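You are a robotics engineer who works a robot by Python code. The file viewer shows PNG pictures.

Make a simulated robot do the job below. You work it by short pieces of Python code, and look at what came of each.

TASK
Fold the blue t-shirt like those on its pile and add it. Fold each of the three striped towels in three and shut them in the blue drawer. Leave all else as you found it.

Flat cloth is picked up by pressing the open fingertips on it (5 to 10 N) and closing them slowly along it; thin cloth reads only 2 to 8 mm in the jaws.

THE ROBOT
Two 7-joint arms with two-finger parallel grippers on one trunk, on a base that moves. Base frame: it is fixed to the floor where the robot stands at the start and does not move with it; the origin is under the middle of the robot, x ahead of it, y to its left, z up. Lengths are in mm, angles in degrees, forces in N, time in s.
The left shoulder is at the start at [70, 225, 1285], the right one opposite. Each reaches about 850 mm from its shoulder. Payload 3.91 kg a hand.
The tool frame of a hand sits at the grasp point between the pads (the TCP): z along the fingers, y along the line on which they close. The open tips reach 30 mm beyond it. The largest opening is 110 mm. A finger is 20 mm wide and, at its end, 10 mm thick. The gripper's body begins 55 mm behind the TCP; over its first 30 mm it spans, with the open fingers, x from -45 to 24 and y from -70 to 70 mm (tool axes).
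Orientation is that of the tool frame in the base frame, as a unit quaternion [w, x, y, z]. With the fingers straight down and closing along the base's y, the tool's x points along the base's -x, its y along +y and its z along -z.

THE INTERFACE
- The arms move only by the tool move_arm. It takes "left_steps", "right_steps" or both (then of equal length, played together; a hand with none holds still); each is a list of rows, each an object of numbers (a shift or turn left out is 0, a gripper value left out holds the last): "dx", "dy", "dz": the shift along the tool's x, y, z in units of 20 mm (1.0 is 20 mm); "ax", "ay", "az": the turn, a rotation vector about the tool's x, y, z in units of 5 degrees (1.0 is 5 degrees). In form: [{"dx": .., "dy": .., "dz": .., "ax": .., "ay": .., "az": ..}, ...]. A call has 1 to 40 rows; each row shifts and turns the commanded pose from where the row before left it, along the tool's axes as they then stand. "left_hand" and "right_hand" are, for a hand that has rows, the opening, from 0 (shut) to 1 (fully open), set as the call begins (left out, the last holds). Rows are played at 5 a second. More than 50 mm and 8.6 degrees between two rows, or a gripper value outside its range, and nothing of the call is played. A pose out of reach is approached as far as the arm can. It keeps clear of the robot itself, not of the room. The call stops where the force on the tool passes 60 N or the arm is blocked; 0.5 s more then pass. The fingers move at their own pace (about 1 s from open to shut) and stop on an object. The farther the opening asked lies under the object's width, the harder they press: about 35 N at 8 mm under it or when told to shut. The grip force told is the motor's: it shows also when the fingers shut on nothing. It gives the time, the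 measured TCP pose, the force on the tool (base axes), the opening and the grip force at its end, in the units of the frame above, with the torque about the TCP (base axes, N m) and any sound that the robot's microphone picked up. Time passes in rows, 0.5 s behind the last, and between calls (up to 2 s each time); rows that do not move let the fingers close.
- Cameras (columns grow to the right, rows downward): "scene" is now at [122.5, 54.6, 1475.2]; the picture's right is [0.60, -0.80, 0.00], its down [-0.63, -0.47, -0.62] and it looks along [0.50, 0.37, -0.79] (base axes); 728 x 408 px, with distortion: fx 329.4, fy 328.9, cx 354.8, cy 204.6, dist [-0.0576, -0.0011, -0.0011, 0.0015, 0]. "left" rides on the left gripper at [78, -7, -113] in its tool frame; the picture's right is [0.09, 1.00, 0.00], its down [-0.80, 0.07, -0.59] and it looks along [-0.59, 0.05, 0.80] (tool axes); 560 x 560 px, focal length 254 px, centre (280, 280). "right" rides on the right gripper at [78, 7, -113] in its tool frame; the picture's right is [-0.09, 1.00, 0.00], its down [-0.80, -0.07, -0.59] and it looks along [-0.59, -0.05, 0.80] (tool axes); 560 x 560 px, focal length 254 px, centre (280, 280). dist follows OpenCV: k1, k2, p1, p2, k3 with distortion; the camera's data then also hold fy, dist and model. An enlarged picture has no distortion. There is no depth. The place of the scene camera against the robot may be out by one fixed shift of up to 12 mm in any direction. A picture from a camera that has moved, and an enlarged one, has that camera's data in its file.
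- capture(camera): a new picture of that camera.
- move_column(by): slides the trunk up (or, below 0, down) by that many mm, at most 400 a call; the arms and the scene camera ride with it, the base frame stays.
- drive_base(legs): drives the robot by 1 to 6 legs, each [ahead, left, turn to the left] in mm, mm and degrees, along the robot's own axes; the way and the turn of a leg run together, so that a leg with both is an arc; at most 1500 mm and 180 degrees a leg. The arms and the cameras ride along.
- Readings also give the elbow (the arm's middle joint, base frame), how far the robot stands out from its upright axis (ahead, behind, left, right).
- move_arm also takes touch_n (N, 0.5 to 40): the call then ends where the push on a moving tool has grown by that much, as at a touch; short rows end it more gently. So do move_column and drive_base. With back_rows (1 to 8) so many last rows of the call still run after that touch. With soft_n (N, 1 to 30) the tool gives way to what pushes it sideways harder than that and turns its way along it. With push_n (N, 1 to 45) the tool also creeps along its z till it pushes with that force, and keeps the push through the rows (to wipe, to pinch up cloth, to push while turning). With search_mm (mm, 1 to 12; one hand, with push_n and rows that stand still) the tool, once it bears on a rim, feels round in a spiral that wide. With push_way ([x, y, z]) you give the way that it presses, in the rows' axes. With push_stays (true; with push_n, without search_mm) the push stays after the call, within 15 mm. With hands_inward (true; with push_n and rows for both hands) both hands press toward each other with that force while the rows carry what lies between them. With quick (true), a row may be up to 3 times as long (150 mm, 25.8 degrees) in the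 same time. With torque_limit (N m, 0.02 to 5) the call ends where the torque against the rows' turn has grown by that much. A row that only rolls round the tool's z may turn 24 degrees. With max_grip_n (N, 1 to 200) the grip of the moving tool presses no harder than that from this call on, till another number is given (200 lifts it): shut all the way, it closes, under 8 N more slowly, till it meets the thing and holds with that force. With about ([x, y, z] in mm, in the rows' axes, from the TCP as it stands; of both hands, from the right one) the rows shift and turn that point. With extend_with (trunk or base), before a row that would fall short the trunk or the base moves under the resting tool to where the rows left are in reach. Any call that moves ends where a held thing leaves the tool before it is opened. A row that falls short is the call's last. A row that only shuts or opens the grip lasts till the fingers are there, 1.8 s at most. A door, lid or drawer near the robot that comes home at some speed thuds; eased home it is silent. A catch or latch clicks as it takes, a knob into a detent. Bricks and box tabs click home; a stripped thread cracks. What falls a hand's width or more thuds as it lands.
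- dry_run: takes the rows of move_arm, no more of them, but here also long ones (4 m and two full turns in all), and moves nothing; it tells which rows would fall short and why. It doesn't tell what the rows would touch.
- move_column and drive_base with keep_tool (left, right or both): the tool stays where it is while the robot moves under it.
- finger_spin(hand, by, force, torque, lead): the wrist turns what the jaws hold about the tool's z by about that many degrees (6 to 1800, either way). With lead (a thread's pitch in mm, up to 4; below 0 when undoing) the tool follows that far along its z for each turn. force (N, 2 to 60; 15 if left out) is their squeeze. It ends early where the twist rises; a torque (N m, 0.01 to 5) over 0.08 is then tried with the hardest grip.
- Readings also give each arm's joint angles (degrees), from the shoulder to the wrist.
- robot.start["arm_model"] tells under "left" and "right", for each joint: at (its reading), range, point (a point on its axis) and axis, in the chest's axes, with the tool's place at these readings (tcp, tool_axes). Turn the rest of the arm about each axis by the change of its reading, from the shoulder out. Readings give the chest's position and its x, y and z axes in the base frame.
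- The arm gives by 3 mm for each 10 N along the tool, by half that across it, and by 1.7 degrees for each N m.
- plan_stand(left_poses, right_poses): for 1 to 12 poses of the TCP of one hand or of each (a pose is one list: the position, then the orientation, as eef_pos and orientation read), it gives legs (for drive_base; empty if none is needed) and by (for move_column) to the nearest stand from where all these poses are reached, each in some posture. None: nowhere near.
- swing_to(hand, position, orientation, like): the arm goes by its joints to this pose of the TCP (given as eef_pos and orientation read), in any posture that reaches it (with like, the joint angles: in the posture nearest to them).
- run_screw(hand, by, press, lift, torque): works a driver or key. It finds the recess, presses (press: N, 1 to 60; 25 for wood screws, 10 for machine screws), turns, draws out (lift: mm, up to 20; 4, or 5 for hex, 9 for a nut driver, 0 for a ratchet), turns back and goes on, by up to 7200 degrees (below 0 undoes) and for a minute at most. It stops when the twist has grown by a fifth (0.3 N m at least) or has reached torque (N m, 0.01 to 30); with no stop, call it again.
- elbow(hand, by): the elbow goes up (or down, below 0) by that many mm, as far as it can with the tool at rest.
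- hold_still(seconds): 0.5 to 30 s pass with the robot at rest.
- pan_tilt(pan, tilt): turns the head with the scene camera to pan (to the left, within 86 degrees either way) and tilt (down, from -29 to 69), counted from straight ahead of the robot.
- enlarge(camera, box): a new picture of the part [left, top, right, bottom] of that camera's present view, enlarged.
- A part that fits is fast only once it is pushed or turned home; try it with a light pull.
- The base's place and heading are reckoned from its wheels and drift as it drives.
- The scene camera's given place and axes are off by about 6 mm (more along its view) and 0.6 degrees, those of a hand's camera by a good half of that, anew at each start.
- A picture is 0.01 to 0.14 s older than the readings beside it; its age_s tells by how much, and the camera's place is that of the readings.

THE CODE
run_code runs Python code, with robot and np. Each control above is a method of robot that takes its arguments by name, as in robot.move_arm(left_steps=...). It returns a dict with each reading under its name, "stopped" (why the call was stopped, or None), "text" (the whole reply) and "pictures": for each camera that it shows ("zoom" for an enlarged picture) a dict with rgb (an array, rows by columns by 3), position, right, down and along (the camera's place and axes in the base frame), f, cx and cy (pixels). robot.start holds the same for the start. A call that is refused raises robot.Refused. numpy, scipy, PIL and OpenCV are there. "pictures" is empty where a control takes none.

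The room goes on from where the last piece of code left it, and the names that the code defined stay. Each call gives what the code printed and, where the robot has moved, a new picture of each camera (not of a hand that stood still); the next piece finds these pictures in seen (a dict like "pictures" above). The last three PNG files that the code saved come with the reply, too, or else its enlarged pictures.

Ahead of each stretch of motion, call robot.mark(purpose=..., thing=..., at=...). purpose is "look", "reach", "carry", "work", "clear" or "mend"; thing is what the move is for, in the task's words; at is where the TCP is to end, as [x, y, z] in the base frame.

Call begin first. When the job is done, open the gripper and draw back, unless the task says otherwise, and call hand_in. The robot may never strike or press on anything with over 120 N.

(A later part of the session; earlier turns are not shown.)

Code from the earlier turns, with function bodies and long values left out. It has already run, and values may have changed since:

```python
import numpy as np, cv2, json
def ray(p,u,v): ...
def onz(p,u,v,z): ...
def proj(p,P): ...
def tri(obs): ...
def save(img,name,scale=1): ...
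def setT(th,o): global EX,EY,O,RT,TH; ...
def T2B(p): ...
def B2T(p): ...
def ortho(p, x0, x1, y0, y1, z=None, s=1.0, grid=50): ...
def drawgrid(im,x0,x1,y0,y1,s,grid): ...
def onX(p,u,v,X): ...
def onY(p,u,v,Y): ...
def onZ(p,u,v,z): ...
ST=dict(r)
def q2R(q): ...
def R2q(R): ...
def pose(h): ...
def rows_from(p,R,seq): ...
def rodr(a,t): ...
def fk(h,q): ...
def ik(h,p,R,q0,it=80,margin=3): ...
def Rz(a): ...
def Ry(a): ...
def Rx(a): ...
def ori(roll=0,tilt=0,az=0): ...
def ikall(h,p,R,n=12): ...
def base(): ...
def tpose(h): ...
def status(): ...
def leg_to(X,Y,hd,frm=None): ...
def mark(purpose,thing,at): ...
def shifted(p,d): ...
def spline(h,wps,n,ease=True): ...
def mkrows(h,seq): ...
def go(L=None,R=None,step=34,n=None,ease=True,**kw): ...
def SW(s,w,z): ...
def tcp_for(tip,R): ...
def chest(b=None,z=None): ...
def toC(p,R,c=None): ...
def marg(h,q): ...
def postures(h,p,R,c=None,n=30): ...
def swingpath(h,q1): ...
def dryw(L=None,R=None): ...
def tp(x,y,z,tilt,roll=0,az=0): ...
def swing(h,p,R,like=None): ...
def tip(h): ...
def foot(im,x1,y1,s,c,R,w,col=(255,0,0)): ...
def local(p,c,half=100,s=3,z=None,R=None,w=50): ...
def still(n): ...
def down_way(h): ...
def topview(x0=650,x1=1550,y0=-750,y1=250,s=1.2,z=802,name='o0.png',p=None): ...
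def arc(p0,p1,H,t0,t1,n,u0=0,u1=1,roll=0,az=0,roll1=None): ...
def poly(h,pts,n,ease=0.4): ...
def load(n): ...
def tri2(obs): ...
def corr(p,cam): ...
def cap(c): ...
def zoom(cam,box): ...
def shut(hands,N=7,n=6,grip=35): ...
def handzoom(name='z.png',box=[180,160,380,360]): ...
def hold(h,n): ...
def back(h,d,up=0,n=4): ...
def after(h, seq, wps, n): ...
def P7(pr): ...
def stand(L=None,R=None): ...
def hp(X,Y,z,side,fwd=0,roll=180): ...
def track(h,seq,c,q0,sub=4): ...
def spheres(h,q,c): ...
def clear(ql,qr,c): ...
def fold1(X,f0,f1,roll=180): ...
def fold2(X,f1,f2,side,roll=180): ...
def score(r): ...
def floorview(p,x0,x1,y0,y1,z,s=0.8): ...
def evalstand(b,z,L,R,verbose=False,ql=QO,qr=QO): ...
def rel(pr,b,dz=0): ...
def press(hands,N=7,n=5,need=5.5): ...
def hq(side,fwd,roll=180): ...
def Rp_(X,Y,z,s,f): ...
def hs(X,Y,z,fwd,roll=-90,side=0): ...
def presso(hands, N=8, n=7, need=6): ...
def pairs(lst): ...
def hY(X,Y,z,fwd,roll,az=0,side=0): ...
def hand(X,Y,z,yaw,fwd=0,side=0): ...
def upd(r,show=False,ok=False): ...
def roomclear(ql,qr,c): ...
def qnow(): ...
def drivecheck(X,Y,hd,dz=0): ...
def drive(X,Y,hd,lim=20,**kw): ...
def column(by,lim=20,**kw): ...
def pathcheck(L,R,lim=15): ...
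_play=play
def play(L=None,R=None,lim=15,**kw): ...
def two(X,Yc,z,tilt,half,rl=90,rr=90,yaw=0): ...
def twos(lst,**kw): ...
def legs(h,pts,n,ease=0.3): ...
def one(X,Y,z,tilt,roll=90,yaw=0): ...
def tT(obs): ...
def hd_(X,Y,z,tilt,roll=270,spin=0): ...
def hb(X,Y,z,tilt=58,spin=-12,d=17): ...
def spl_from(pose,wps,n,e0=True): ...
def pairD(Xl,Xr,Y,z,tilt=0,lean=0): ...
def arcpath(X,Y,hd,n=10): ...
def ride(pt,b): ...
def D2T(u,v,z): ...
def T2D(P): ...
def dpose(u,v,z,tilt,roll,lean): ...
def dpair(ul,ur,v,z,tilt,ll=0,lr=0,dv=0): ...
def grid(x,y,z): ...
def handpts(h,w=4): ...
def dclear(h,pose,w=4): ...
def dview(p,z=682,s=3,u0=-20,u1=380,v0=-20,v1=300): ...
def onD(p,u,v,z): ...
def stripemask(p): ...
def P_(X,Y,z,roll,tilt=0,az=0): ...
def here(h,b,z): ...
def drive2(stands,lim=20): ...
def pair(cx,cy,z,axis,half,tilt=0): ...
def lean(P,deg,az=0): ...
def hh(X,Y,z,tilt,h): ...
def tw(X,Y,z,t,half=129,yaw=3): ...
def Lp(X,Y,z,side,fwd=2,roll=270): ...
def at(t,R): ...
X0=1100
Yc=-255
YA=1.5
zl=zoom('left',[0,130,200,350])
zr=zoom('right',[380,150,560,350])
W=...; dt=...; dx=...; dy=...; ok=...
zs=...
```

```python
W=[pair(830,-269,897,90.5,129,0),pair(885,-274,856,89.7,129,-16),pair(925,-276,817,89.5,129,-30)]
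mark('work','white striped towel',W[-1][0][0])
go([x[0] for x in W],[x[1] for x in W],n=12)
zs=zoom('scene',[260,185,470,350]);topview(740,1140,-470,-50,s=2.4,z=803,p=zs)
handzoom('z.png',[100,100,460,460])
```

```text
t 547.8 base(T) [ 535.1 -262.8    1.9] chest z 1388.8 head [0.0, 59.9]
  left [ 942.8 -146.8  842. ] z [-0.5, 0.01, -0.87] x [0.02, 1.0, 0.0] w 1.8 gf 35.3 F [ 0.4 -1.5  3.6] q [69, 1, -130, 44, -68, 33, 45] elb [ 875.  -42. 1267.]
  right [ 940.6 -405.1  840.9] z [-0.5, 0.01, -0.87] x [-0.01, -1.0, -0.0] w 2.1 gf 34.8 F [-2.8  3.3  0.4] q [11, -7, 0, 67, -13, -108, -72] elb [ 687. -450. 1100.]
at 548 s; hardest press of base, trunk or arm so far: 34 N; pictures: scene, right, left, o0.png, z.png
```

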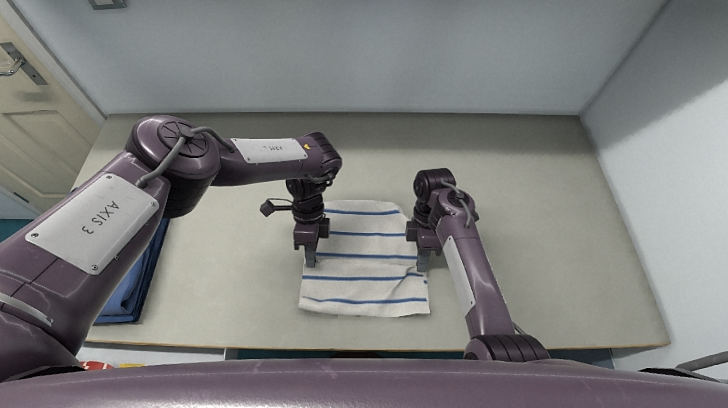

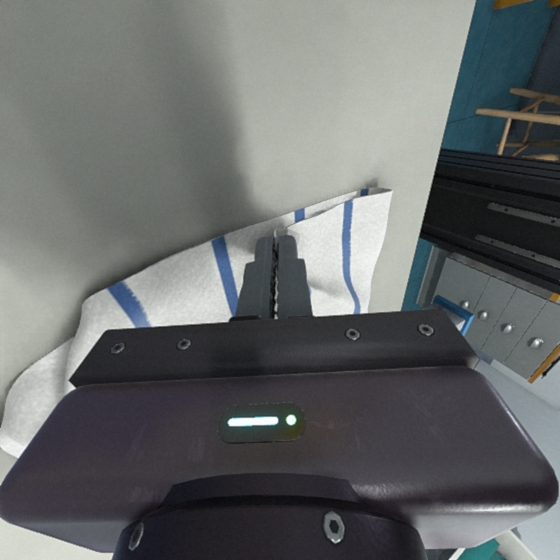

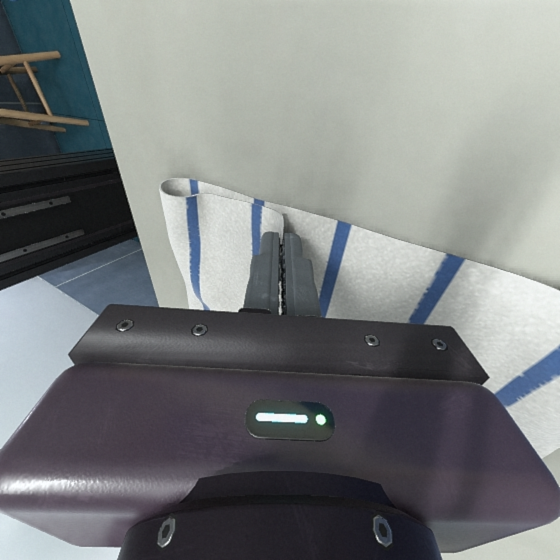

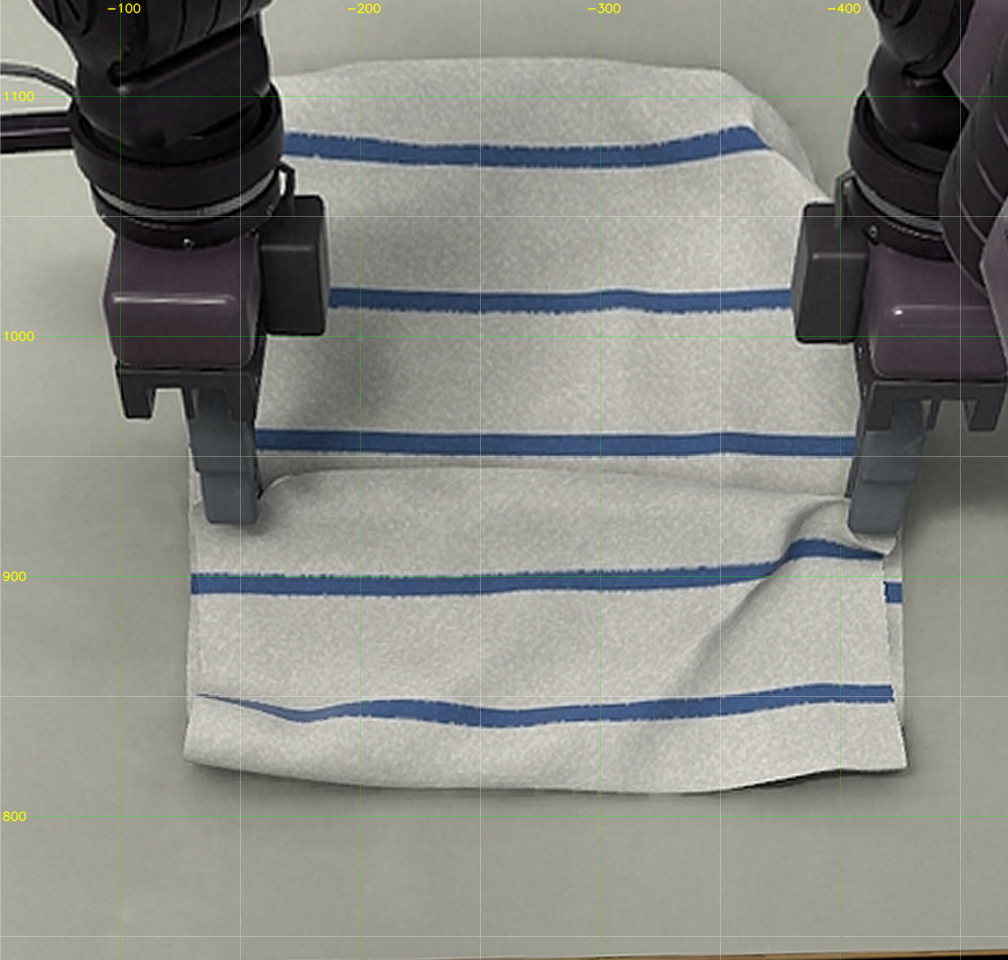

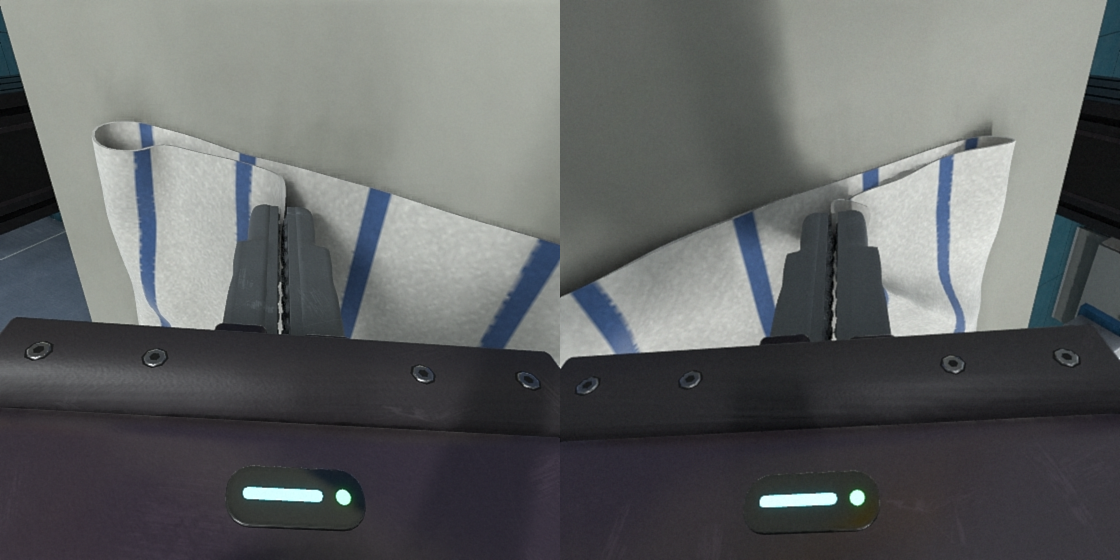

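```python
Ls=after('left',hold('left',1),[hh(929,-146,817,-31,'left'),hh(962,-146,816,-31,'left'),hh(992,-146,840,-20,'left')],[3,4,3])
Rs=after('right',hold('right',1),[hh(927,-405,817,-31,'right'),hh(962,-405,816,-31,'right'),hh(992,-398,842,-20,'right')],[3,4,3])
Ls+=spl_from(Ls[-1],[hh(1050,-146,856,-8,'left'),hh(1096,-146,842,-2,'left')],6);Rs+=spl_from(Rs[-1],[hh(1050,-360,860,-8,'right'),hh(1102,-328,842,-2,'right')],6)
dryw(Ls+[hh(1098,-146,z,-2,'left') for z in(820,801)],Rs+[hh(1104,-328,z,-2,'right') for z in(820,801)])
mark('reach','white striped towel',Ls[-1][0])
play(Ls,Rs,lg=0.19,rg=0.19)
zs=zoom('scene',[260,185,470,350]);topview(740,1140,-470,-50,s=2.4,z=803,p=zs)
handzoom('z.png',[130,60,470,400])
```

```text
DRY: every row is in reach
t 557.5 base(T) [ 535.1 -262.8    1.9] chest z 1388.5 head [0.0, 59.9]
  left [1096.8 -146.2  872.1] z [-0.03, -0.0, -1.0] x [-0.0, 1.0, -0.0] w 20.8 gf 0.1 F [ 1.6 -0.3  2.6] q [72, 4, -116, 40, -59, 9, 41] elb [ 882.  -28. 1286.]
  right [1103.4 -328.3  872.1] z [-0.04, -0.0, -1.0] x [-0.0, -1.0, 0.0] w 21.1 gf 0.0 F [-2.3  0.3  0.3] q [29, -7, -14, 52, -9, -83, -64] elb [ 772. -442. 1138.]
at 558 s; hardest press of base, trunk or arm so far: 34 N; pictures: scene, right, left, o0.png, z.png
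```

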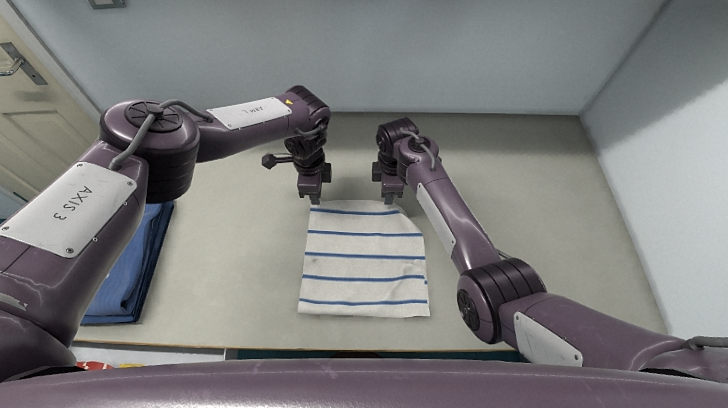

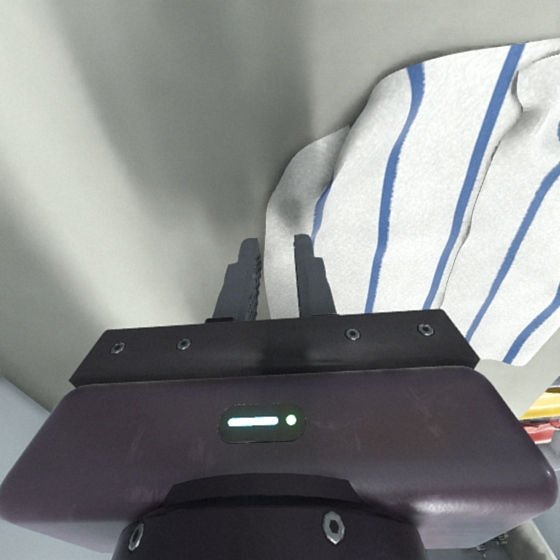

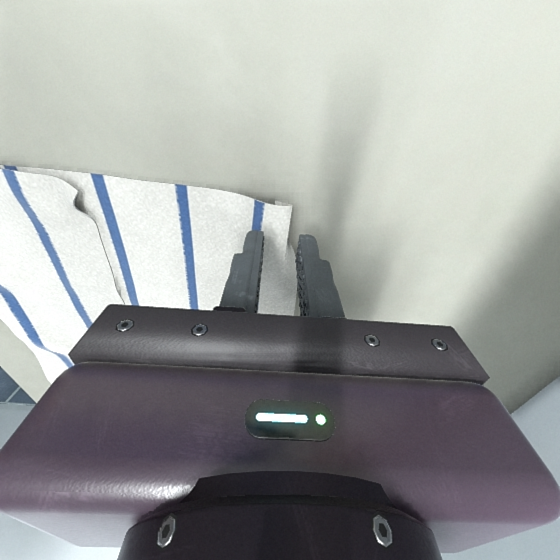

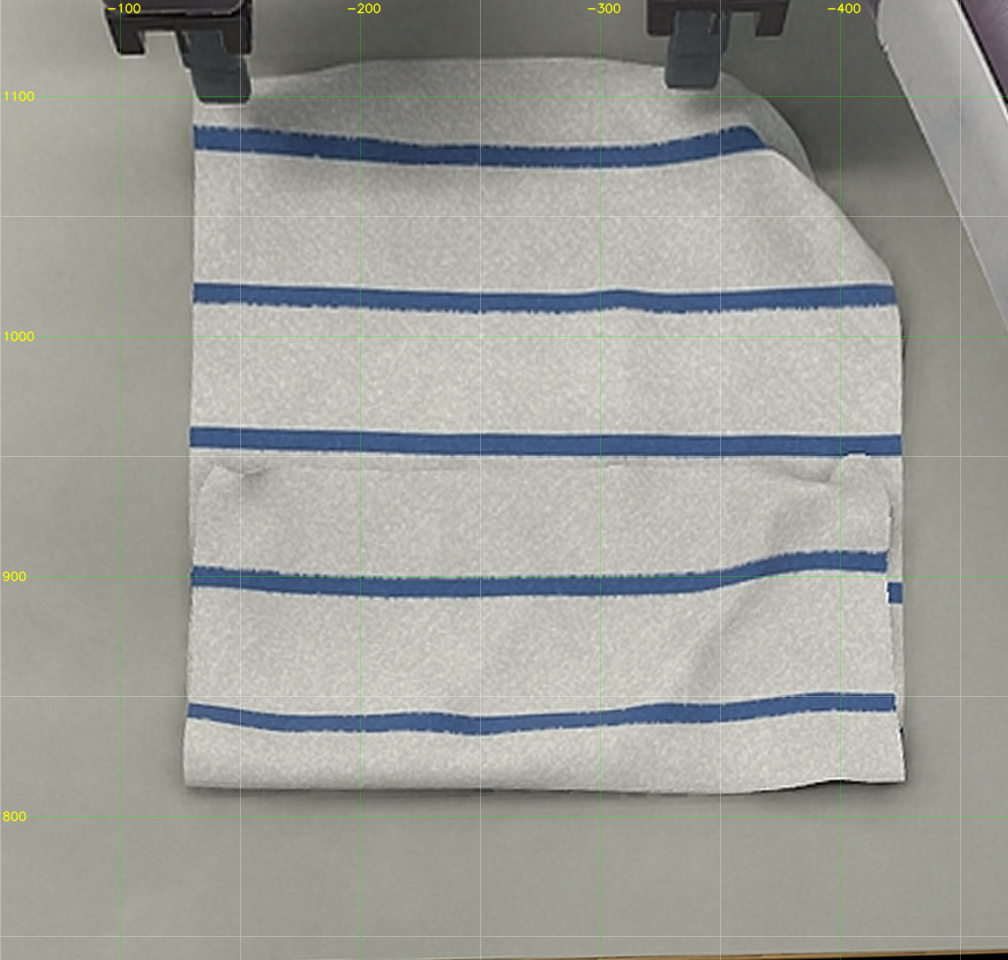

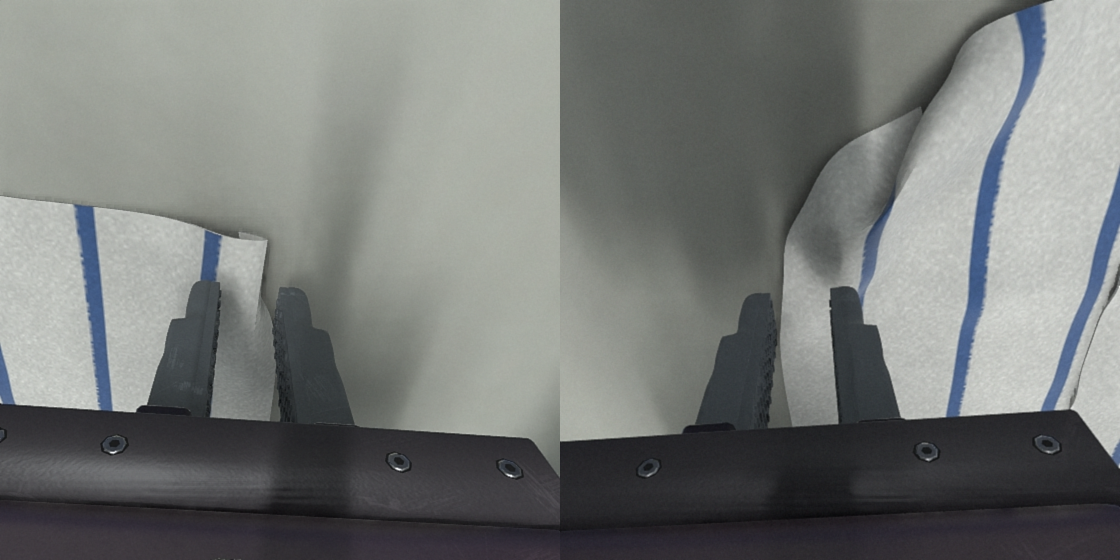

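```python
pl=cap('left');pr=cap('right')
zr=zoom('right',[245,95,405,255]);zl=zoom('left',[225,170,335,280]);save(np.hstack([zl['rgb'],zr['rgb']]),'z.png',1.4)
a=local(pl,[1096,-146,0],half=70,s=5,z=803);b=local(pr,[1075,-370,0],half=70,s=5,z=803);save(np.hstack([a,b]),'o0.png')
z1=zoom('scene',[375,192,435,240]);save(z1['rgb'],'z1.png',1.6)
```

```text
at 558 s; hardest press of base, trunk or arm so far: 34 N; pictures: z.png, o0.png, z1.png
```

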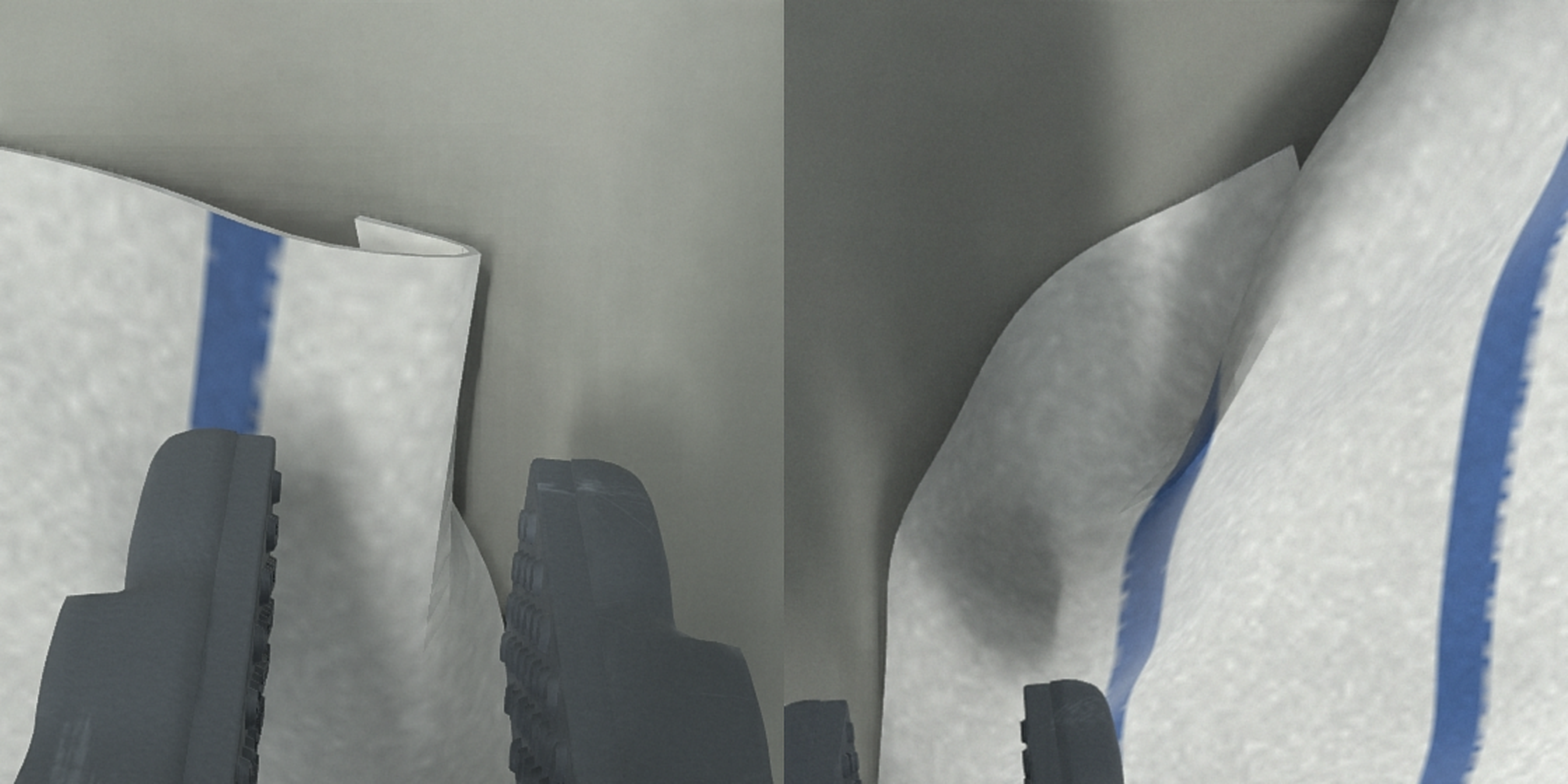

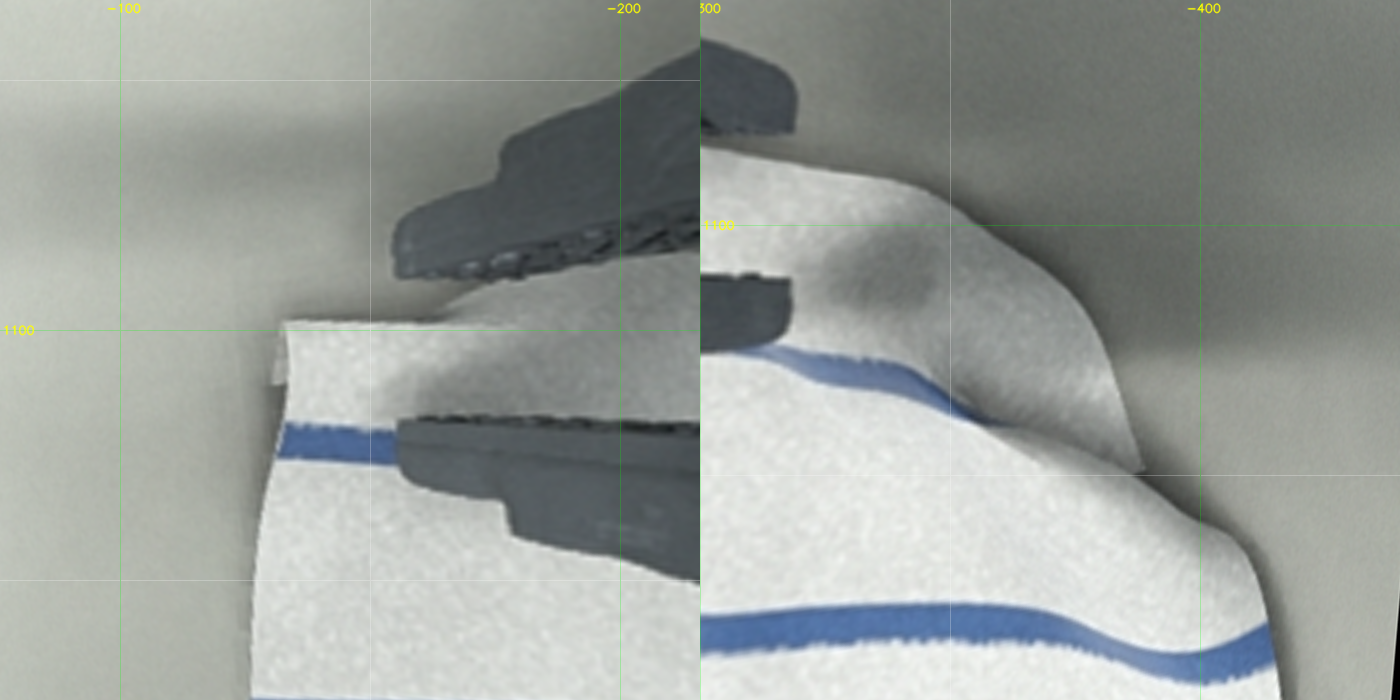

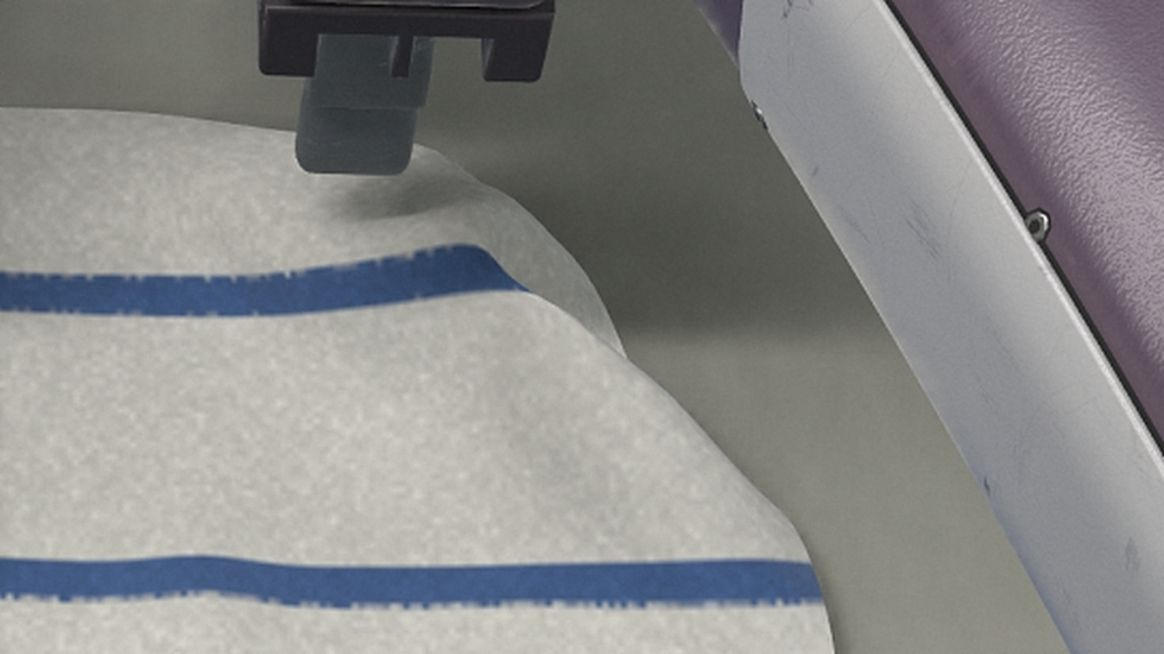

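```python
import inspect
status()
```

```text
t 557.5 base(T) [ 535.1 -262.8    1.9] chest z 1388.5 head [0.0, 59.9]
  left [1096.8 -146.2  872.1] z [-0.03, -0.0, -1.0] x [-0.0, 1.0, -0.0] w 20.8 gf 0.1 F [ 1.6 -0.3  2.6] q [72, 4, -116, 40, -59, 9, 41] elb [ 882.  -28. 1286.]
  right [1103.4 -328.3  872.1] z [-0.04, -0.0, -1.0] x [-0.0, -1.0, 0.0] w 21.1 gf 0.0 F [-2.3  0.3  0.3] q [29, -7, -14, 52, -9, -83, -64] elb [ 772. -442. 1138.]
at 558 s; hardest press of base, trunk or arm so far: 34 N; pictures: none, as the robot has not moved
```

```python
ps=cap('scene');pl=cap('left');pr=cap('right')
save(np.hstack([pl['rgb'],pr['rgb']]),'h.png')
topview(750,1200,-520,-50,2.0,803,'o0.png',p=ps)
a=local(pr,(1070,-360),100,4,803);b=local(pl,(1080,-170),100,4,803)
save(np.hstack([b,a]),'o1.png')
```

```text
at 558 s; hardest press of base, trunk or arm so far: 34 N; pictures: h.png, o0.png, o1.png
```

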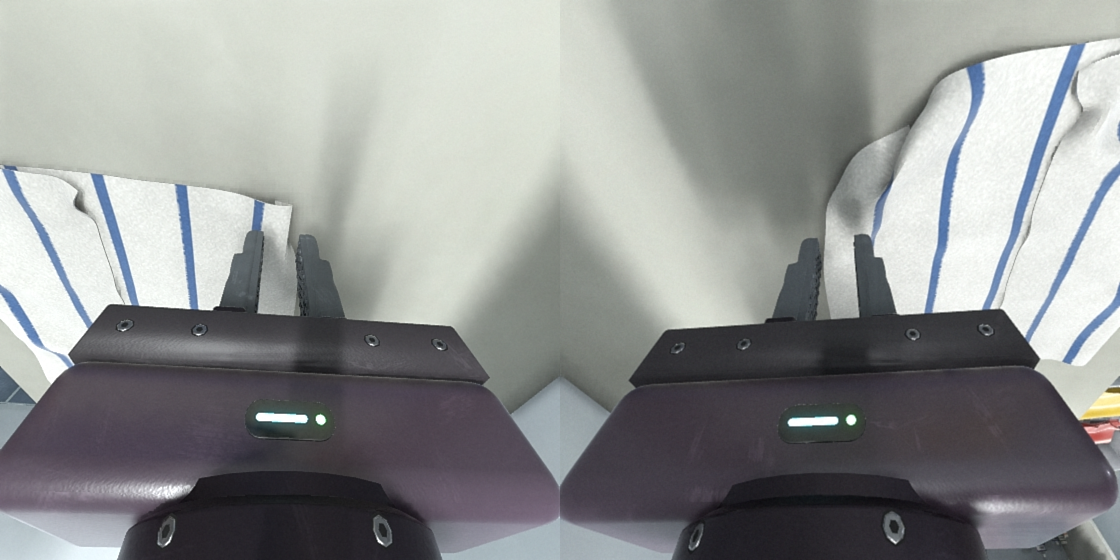

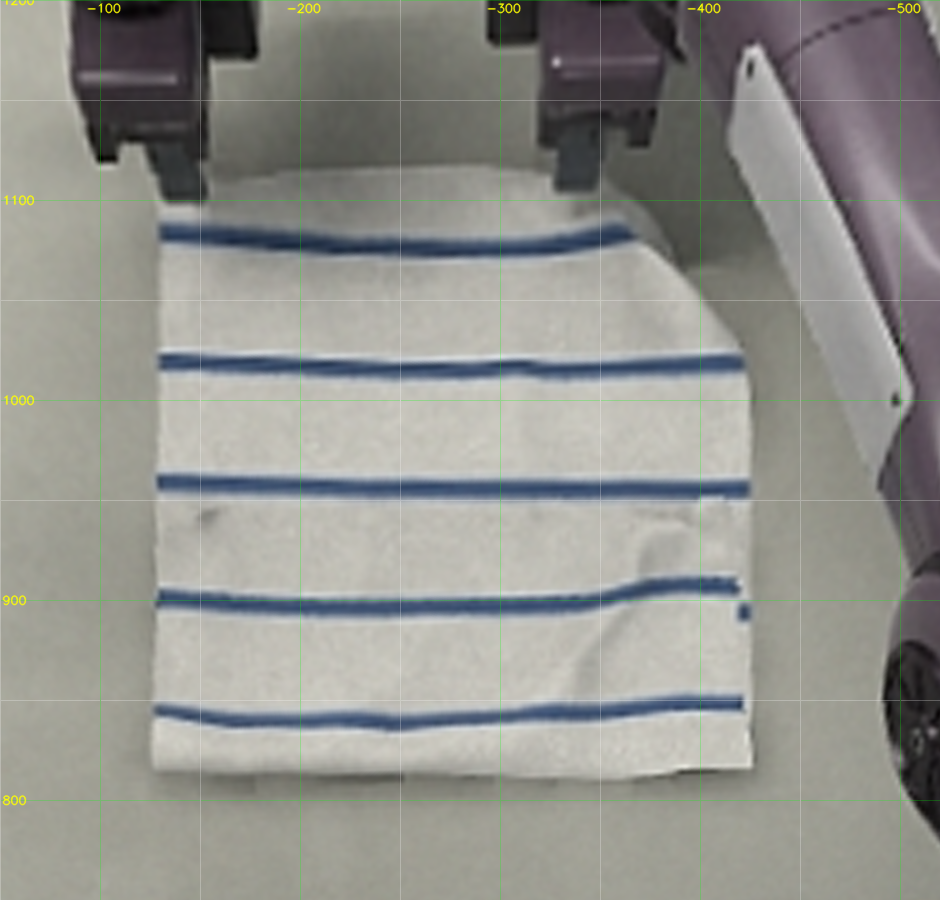

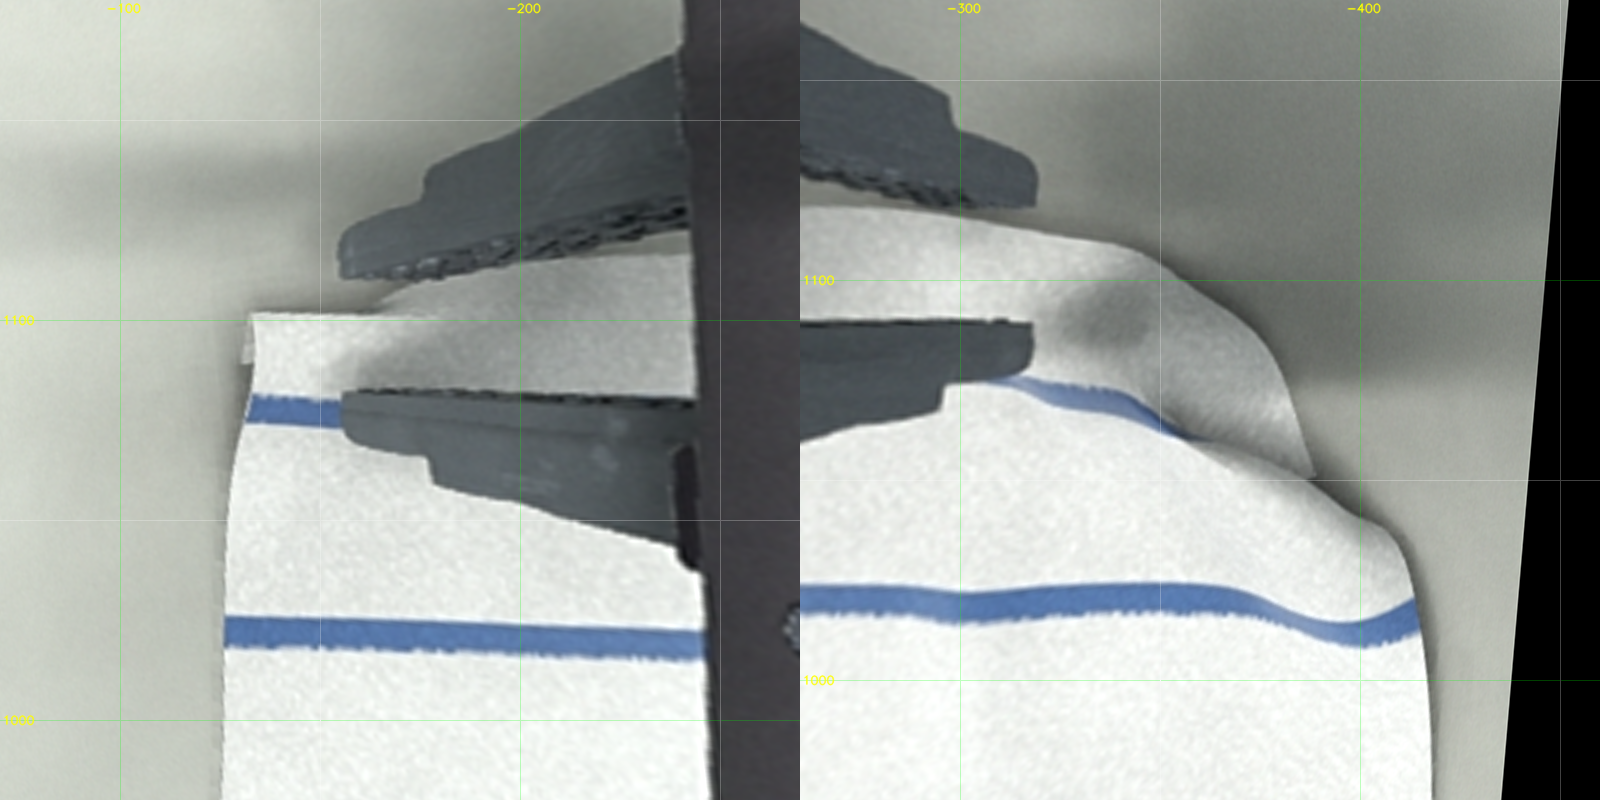

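```python
def fing(X,Y,z,yaw,tilt=3,w=21):
    # pose that puts the inner finger's tip at X,Y,z
    R=Rz(yaw)@ori(90,tilt);c=Rz(yaw)@Ry(-tilt)@np.array([1.,0,0])
    t=np.array([X,Y,z])+c*(w/2+5);return (tcp_for(t,R),R)
W0=[fing(1078,-366,822,-42),fing(1075,-369,807,-48)]
W1=[fing(1091,-385,803,-27),fing(1105,-399,803,-2)]
s0=spline('right',W0,8)
s1=spl_from(W0[-1],W1,8)
s2=spl_from(W1[-1],[one(1112,-405,815,-1),one(1104,-408,805,-1.8)],5)
print([np.round(x[0]).tolist() for x in s0+s1+s2])
dryw(R=s0+s1+s2)
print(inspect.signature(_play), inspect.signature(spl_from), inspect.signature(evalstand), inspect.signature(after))
z=zoom('right',[230,80,430,280]);save(z['rgb'],'z.png')
```

```text
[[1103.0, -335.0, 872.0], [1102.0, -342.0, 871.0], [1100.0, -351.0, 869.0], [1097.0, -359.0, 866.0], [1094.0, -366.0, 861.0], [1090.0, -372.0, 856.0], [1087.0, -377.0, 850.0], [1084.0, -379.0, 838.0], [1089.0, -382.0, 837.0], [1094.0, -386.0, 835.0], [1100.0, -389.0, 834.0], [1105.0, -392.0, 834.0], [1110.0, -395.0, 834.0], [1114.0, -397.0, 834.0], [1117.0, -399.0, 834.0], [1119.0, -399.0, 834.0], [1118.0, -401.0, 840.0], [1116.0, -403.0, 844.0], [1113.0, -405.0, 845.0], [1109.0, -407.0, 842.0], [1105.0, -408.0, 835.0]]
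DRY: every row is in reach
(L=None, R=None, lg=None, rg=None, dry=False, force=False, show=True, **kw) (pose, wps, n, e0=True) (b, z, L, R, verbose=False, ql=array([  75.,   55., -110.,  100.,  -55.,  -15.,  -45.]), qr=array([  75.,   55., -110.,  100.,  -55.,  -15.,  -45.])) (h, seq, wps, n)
at 558 s; hardest press of base, trunk or arm so far: 34 N; pictures: scene, z.png
```

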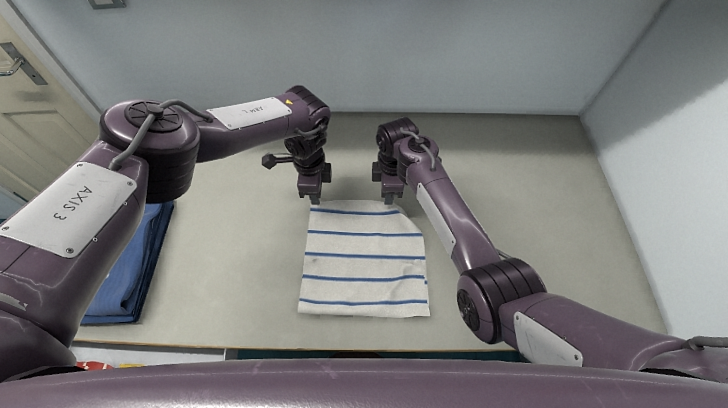

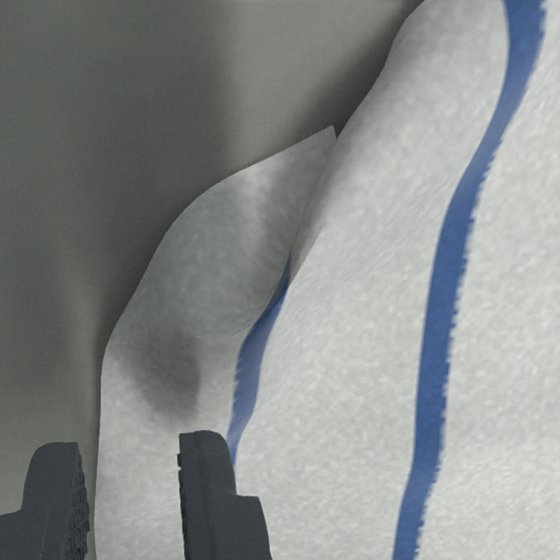

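```python
mark('mend','white striped towel: far right corner',W0[-1][0])
r=play(R=s0)
print(tip('right'))
pr=cap('right');save(local(pr,(1075,-370),80,5,803),'o1.png')
```

```text
t 560.3 base(T) [ 535.1 -262.8    1.9] chest z 1388.5 head [0.0, 59.9]
  left [1096.7 -145.6  871.7] z [-0.03, -0.0, -1.0] x [-0.01, 1.0, -0.0] w 20.8 gf 0.2 F [1.8 0.4 2.6] q [72, 4, -116, 39, -59, 9, 41] elb [ 882.  -29. 1285.]
  right [1083.2 -379.   838.1] z [0.04, -0.03, -1.0] x [-0.74, -0.68, -0.01] w 21.1 gf 0.2 F [0.  0.9 0.9] q [20, -5, -13, 59, 12, -78, -38] elb [ 731. -454. 1114.]
[1084.3 -380.   808.1]
at 560 s; hardest press of base, trunk or arm so far: 34 N; pictures: scene, right, o1.png
```

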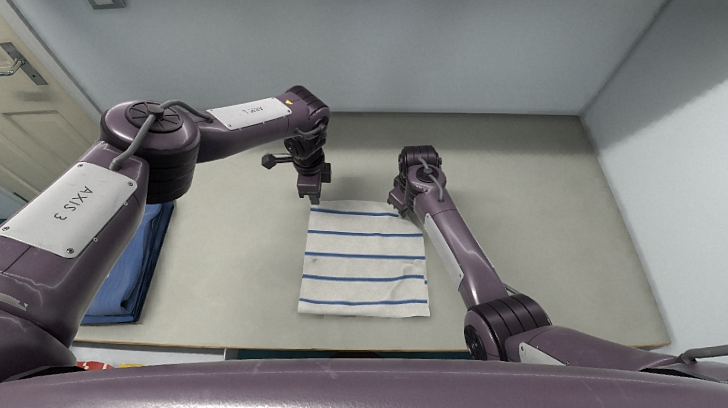

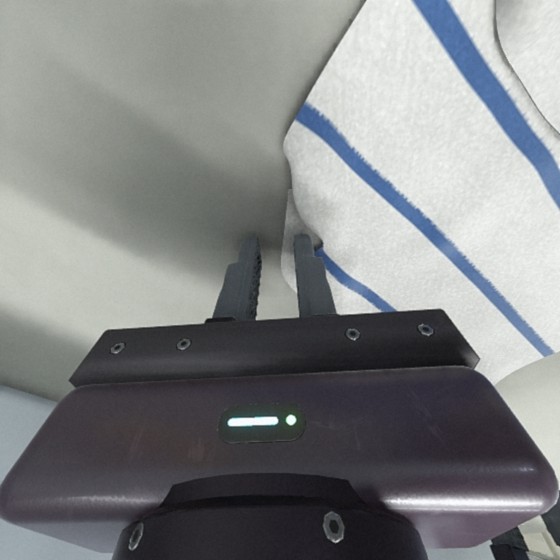

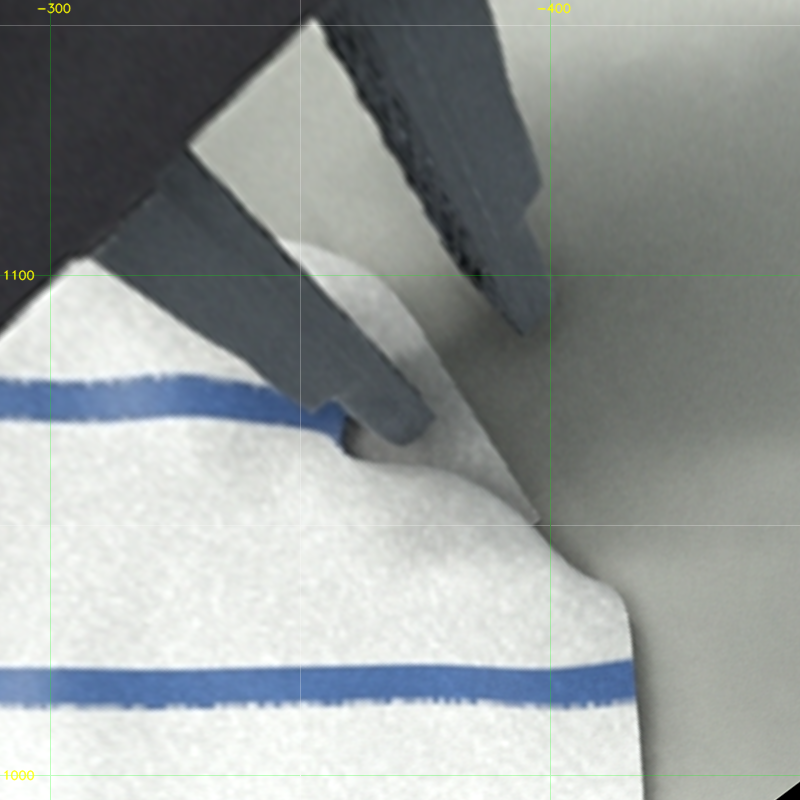

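```python
p,R=tpose('right')
z0=807
W1=[fing(1092,-379,z0,-24),fing(1107,-391,z0,2)]
mark('mend','white striped towel: far right corner',W1[-1][0])
s1=hold('right',4)+spline('right',W1,9)
r=play(R=s1,push_n=5)
print(tip('right'))
pr=cap('right');save(local(pr,(1075,-370),80,5,803),'o1.png')
```

```text
t 563.3 base(T) [ 535.1 -262.8    1.9] chest z 1388.5 head [0.0, 59.9]
  left [1097.  -145.5  871.7] z [-0.03, -0.0, -1.0] x [-0.01, 1.0, -0.0] w 20.8 gf 0.0 F [1.5 0.3 3.1] q [72, 4, -117, 39, -59, 9, 41] elb [ 882.  -29. 1285.]
  right [1121.5 -389.9  833.2] z [0.04, 0.0, -1.0] x [0.03, -1.0, -0.0] w 21.1 gf 0.1 F [-2.   2.9  3.3] q [30, -1, -12, 46, -16, -72, -64] elb [ 779. -475. 1138.]
[1122.8 -389.8  803.2]
at 563 s; hardest press of base, trunk or arm so far: 34 N; pictures: scene, right, o1.png
```

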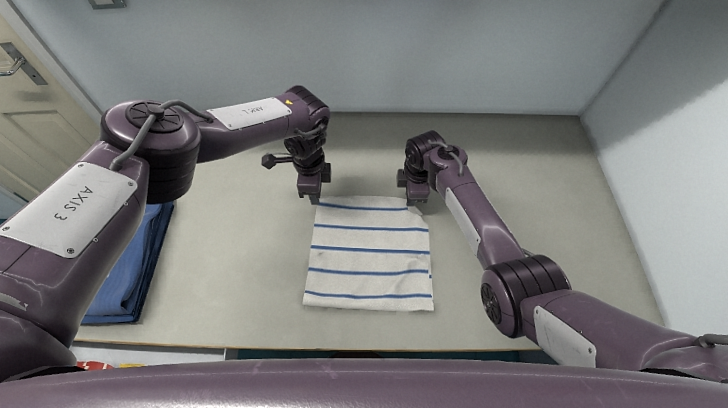

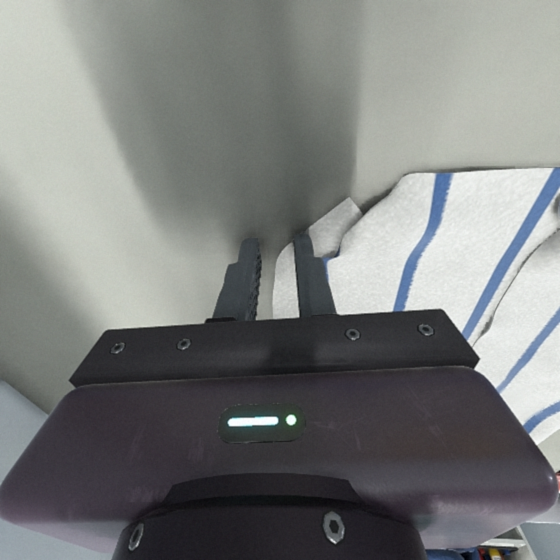

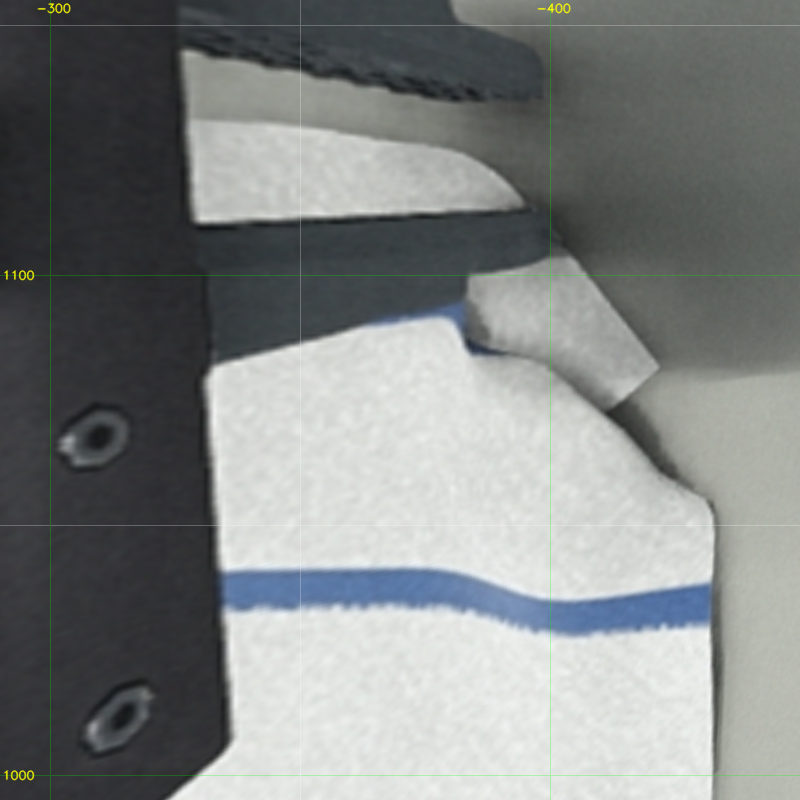

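```python
yaw=-4
cx,cy=1092-28*np.cos(np.radians(yaw)),-406-28*np.sin(np.radians(yaw))
W=[one(1116,-392,826,1,90,0),one(cx+6,cy,830,0,90,yaw),one(cx,cy,808,0,90,yaw)]
mark('mend','white striped towel: far right corner',W[-1][0])
s=spline('right',W,9)
r=play(R=s[:2],show=False)
r=play(R=s[2:],rg=46/110)
print(tip('right'))
pr=cap('right');save(local(pr,(1075,-390),80,5,803),'o1.png')
```

```text
t 565.9 base(T) [ 535.1 -262.8    1.9] chest z 1388.5 head [0.0, 59.9]
  left [1096.9 -146.   871.7] z [-0.03, -0.0, -1.0] x [-0.01, 1.0, -0.0] w 20.8 gf 0.1 F [1.1 0.1 3.4] q [72, 4, -116, 39, -59, 9, 41] elb [ 882.  -29. 1285.]
  right [1064.5 -404.5  838. ] z [0.0, -0.0, -1.0] x [-0.07, -1.0, 0.0] w 46.0 gf 0.0 F [-0.9  1.8  0.7] q [17, 0, -9, 64, -17, -80, -58] elb [ 719. -484. 1107.]
[1064.6 -404.5  808. ]
at 566 s; hardest press of base, trunk or arm so far: 34 N; pictures: scene, right, o1.png
```

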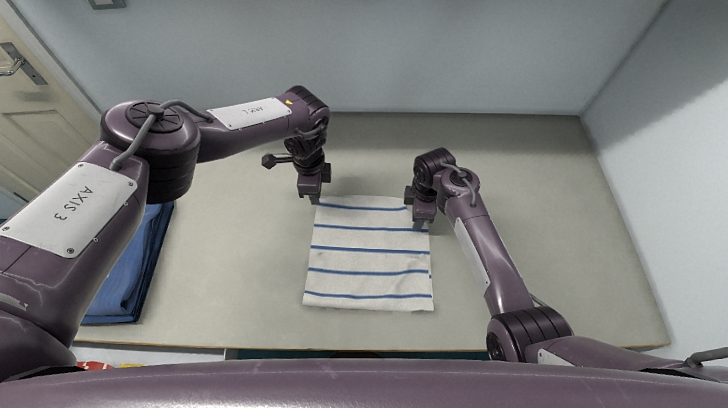

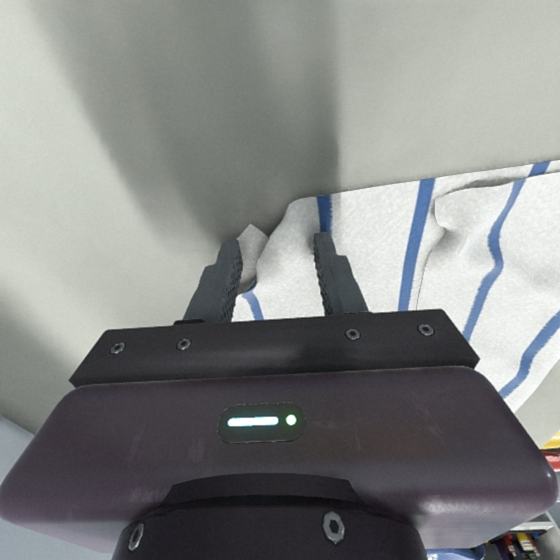

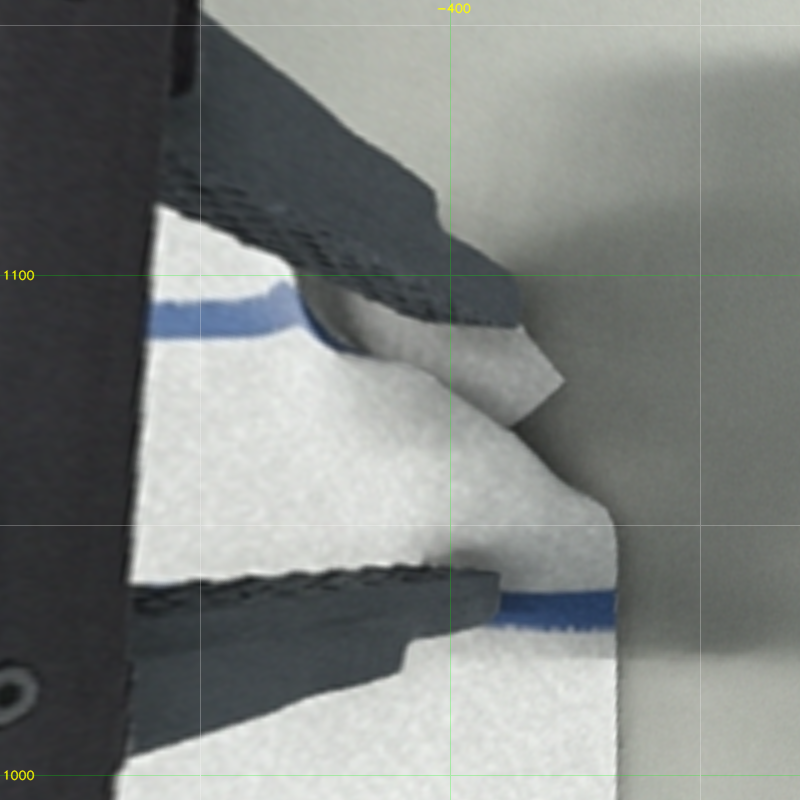

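```python
P=one(1062,-404,806,0,90,-4)
play(R=[P]*5,push_n=7,show=False)
print(tip('right'),ST['right_wrist_force'])
z0=tip('right')[2]
P2=one(1076,-407,z0,0,90,-8)
s=spline('right',[P2],3,False);s=[tpose('right')]+s+[s[-1]]*1
r=play(R=s,rg=82/110,push_n=6)
print(tip('right'))
pr=cap('right');save(local(pr,(1075,-390),80,5,803),'o1.png')
```

```text
[1061.5 -403.9  801.8] [-3.2, -0.3, 7.4]
t 569.0 base(T) [ 535.1 -262.8    1.9] chest z 1388.5 head [0.0, 59.9]
  left [1096.4 -145.7  871.7] z [-0.03, -0.0, -1.0] x [-0.01, 1.0, -0.0] w 20.8 gf 0.2 F [0.7 0.2 4.1] q [72, 4, -117, 39, -59, 10, 41] elb [ 881.  -30. 1285.]
  right [1076.  -406.8  831.8] z [0.0, 0.0, -1.0] x [-0.14, -0.99, -0.0] w 81.6 gf 0.0 F [-2.8  0.9  5.1] q [20, 0, -9, 60, -16, -78, -57] elb [ 732. -482. 1113.]
[1076.1 -406.7  801.8]
at 569 s; hardest press of base, trunk or arm so far: 34 N; pictures: scene, right, o1.png
```

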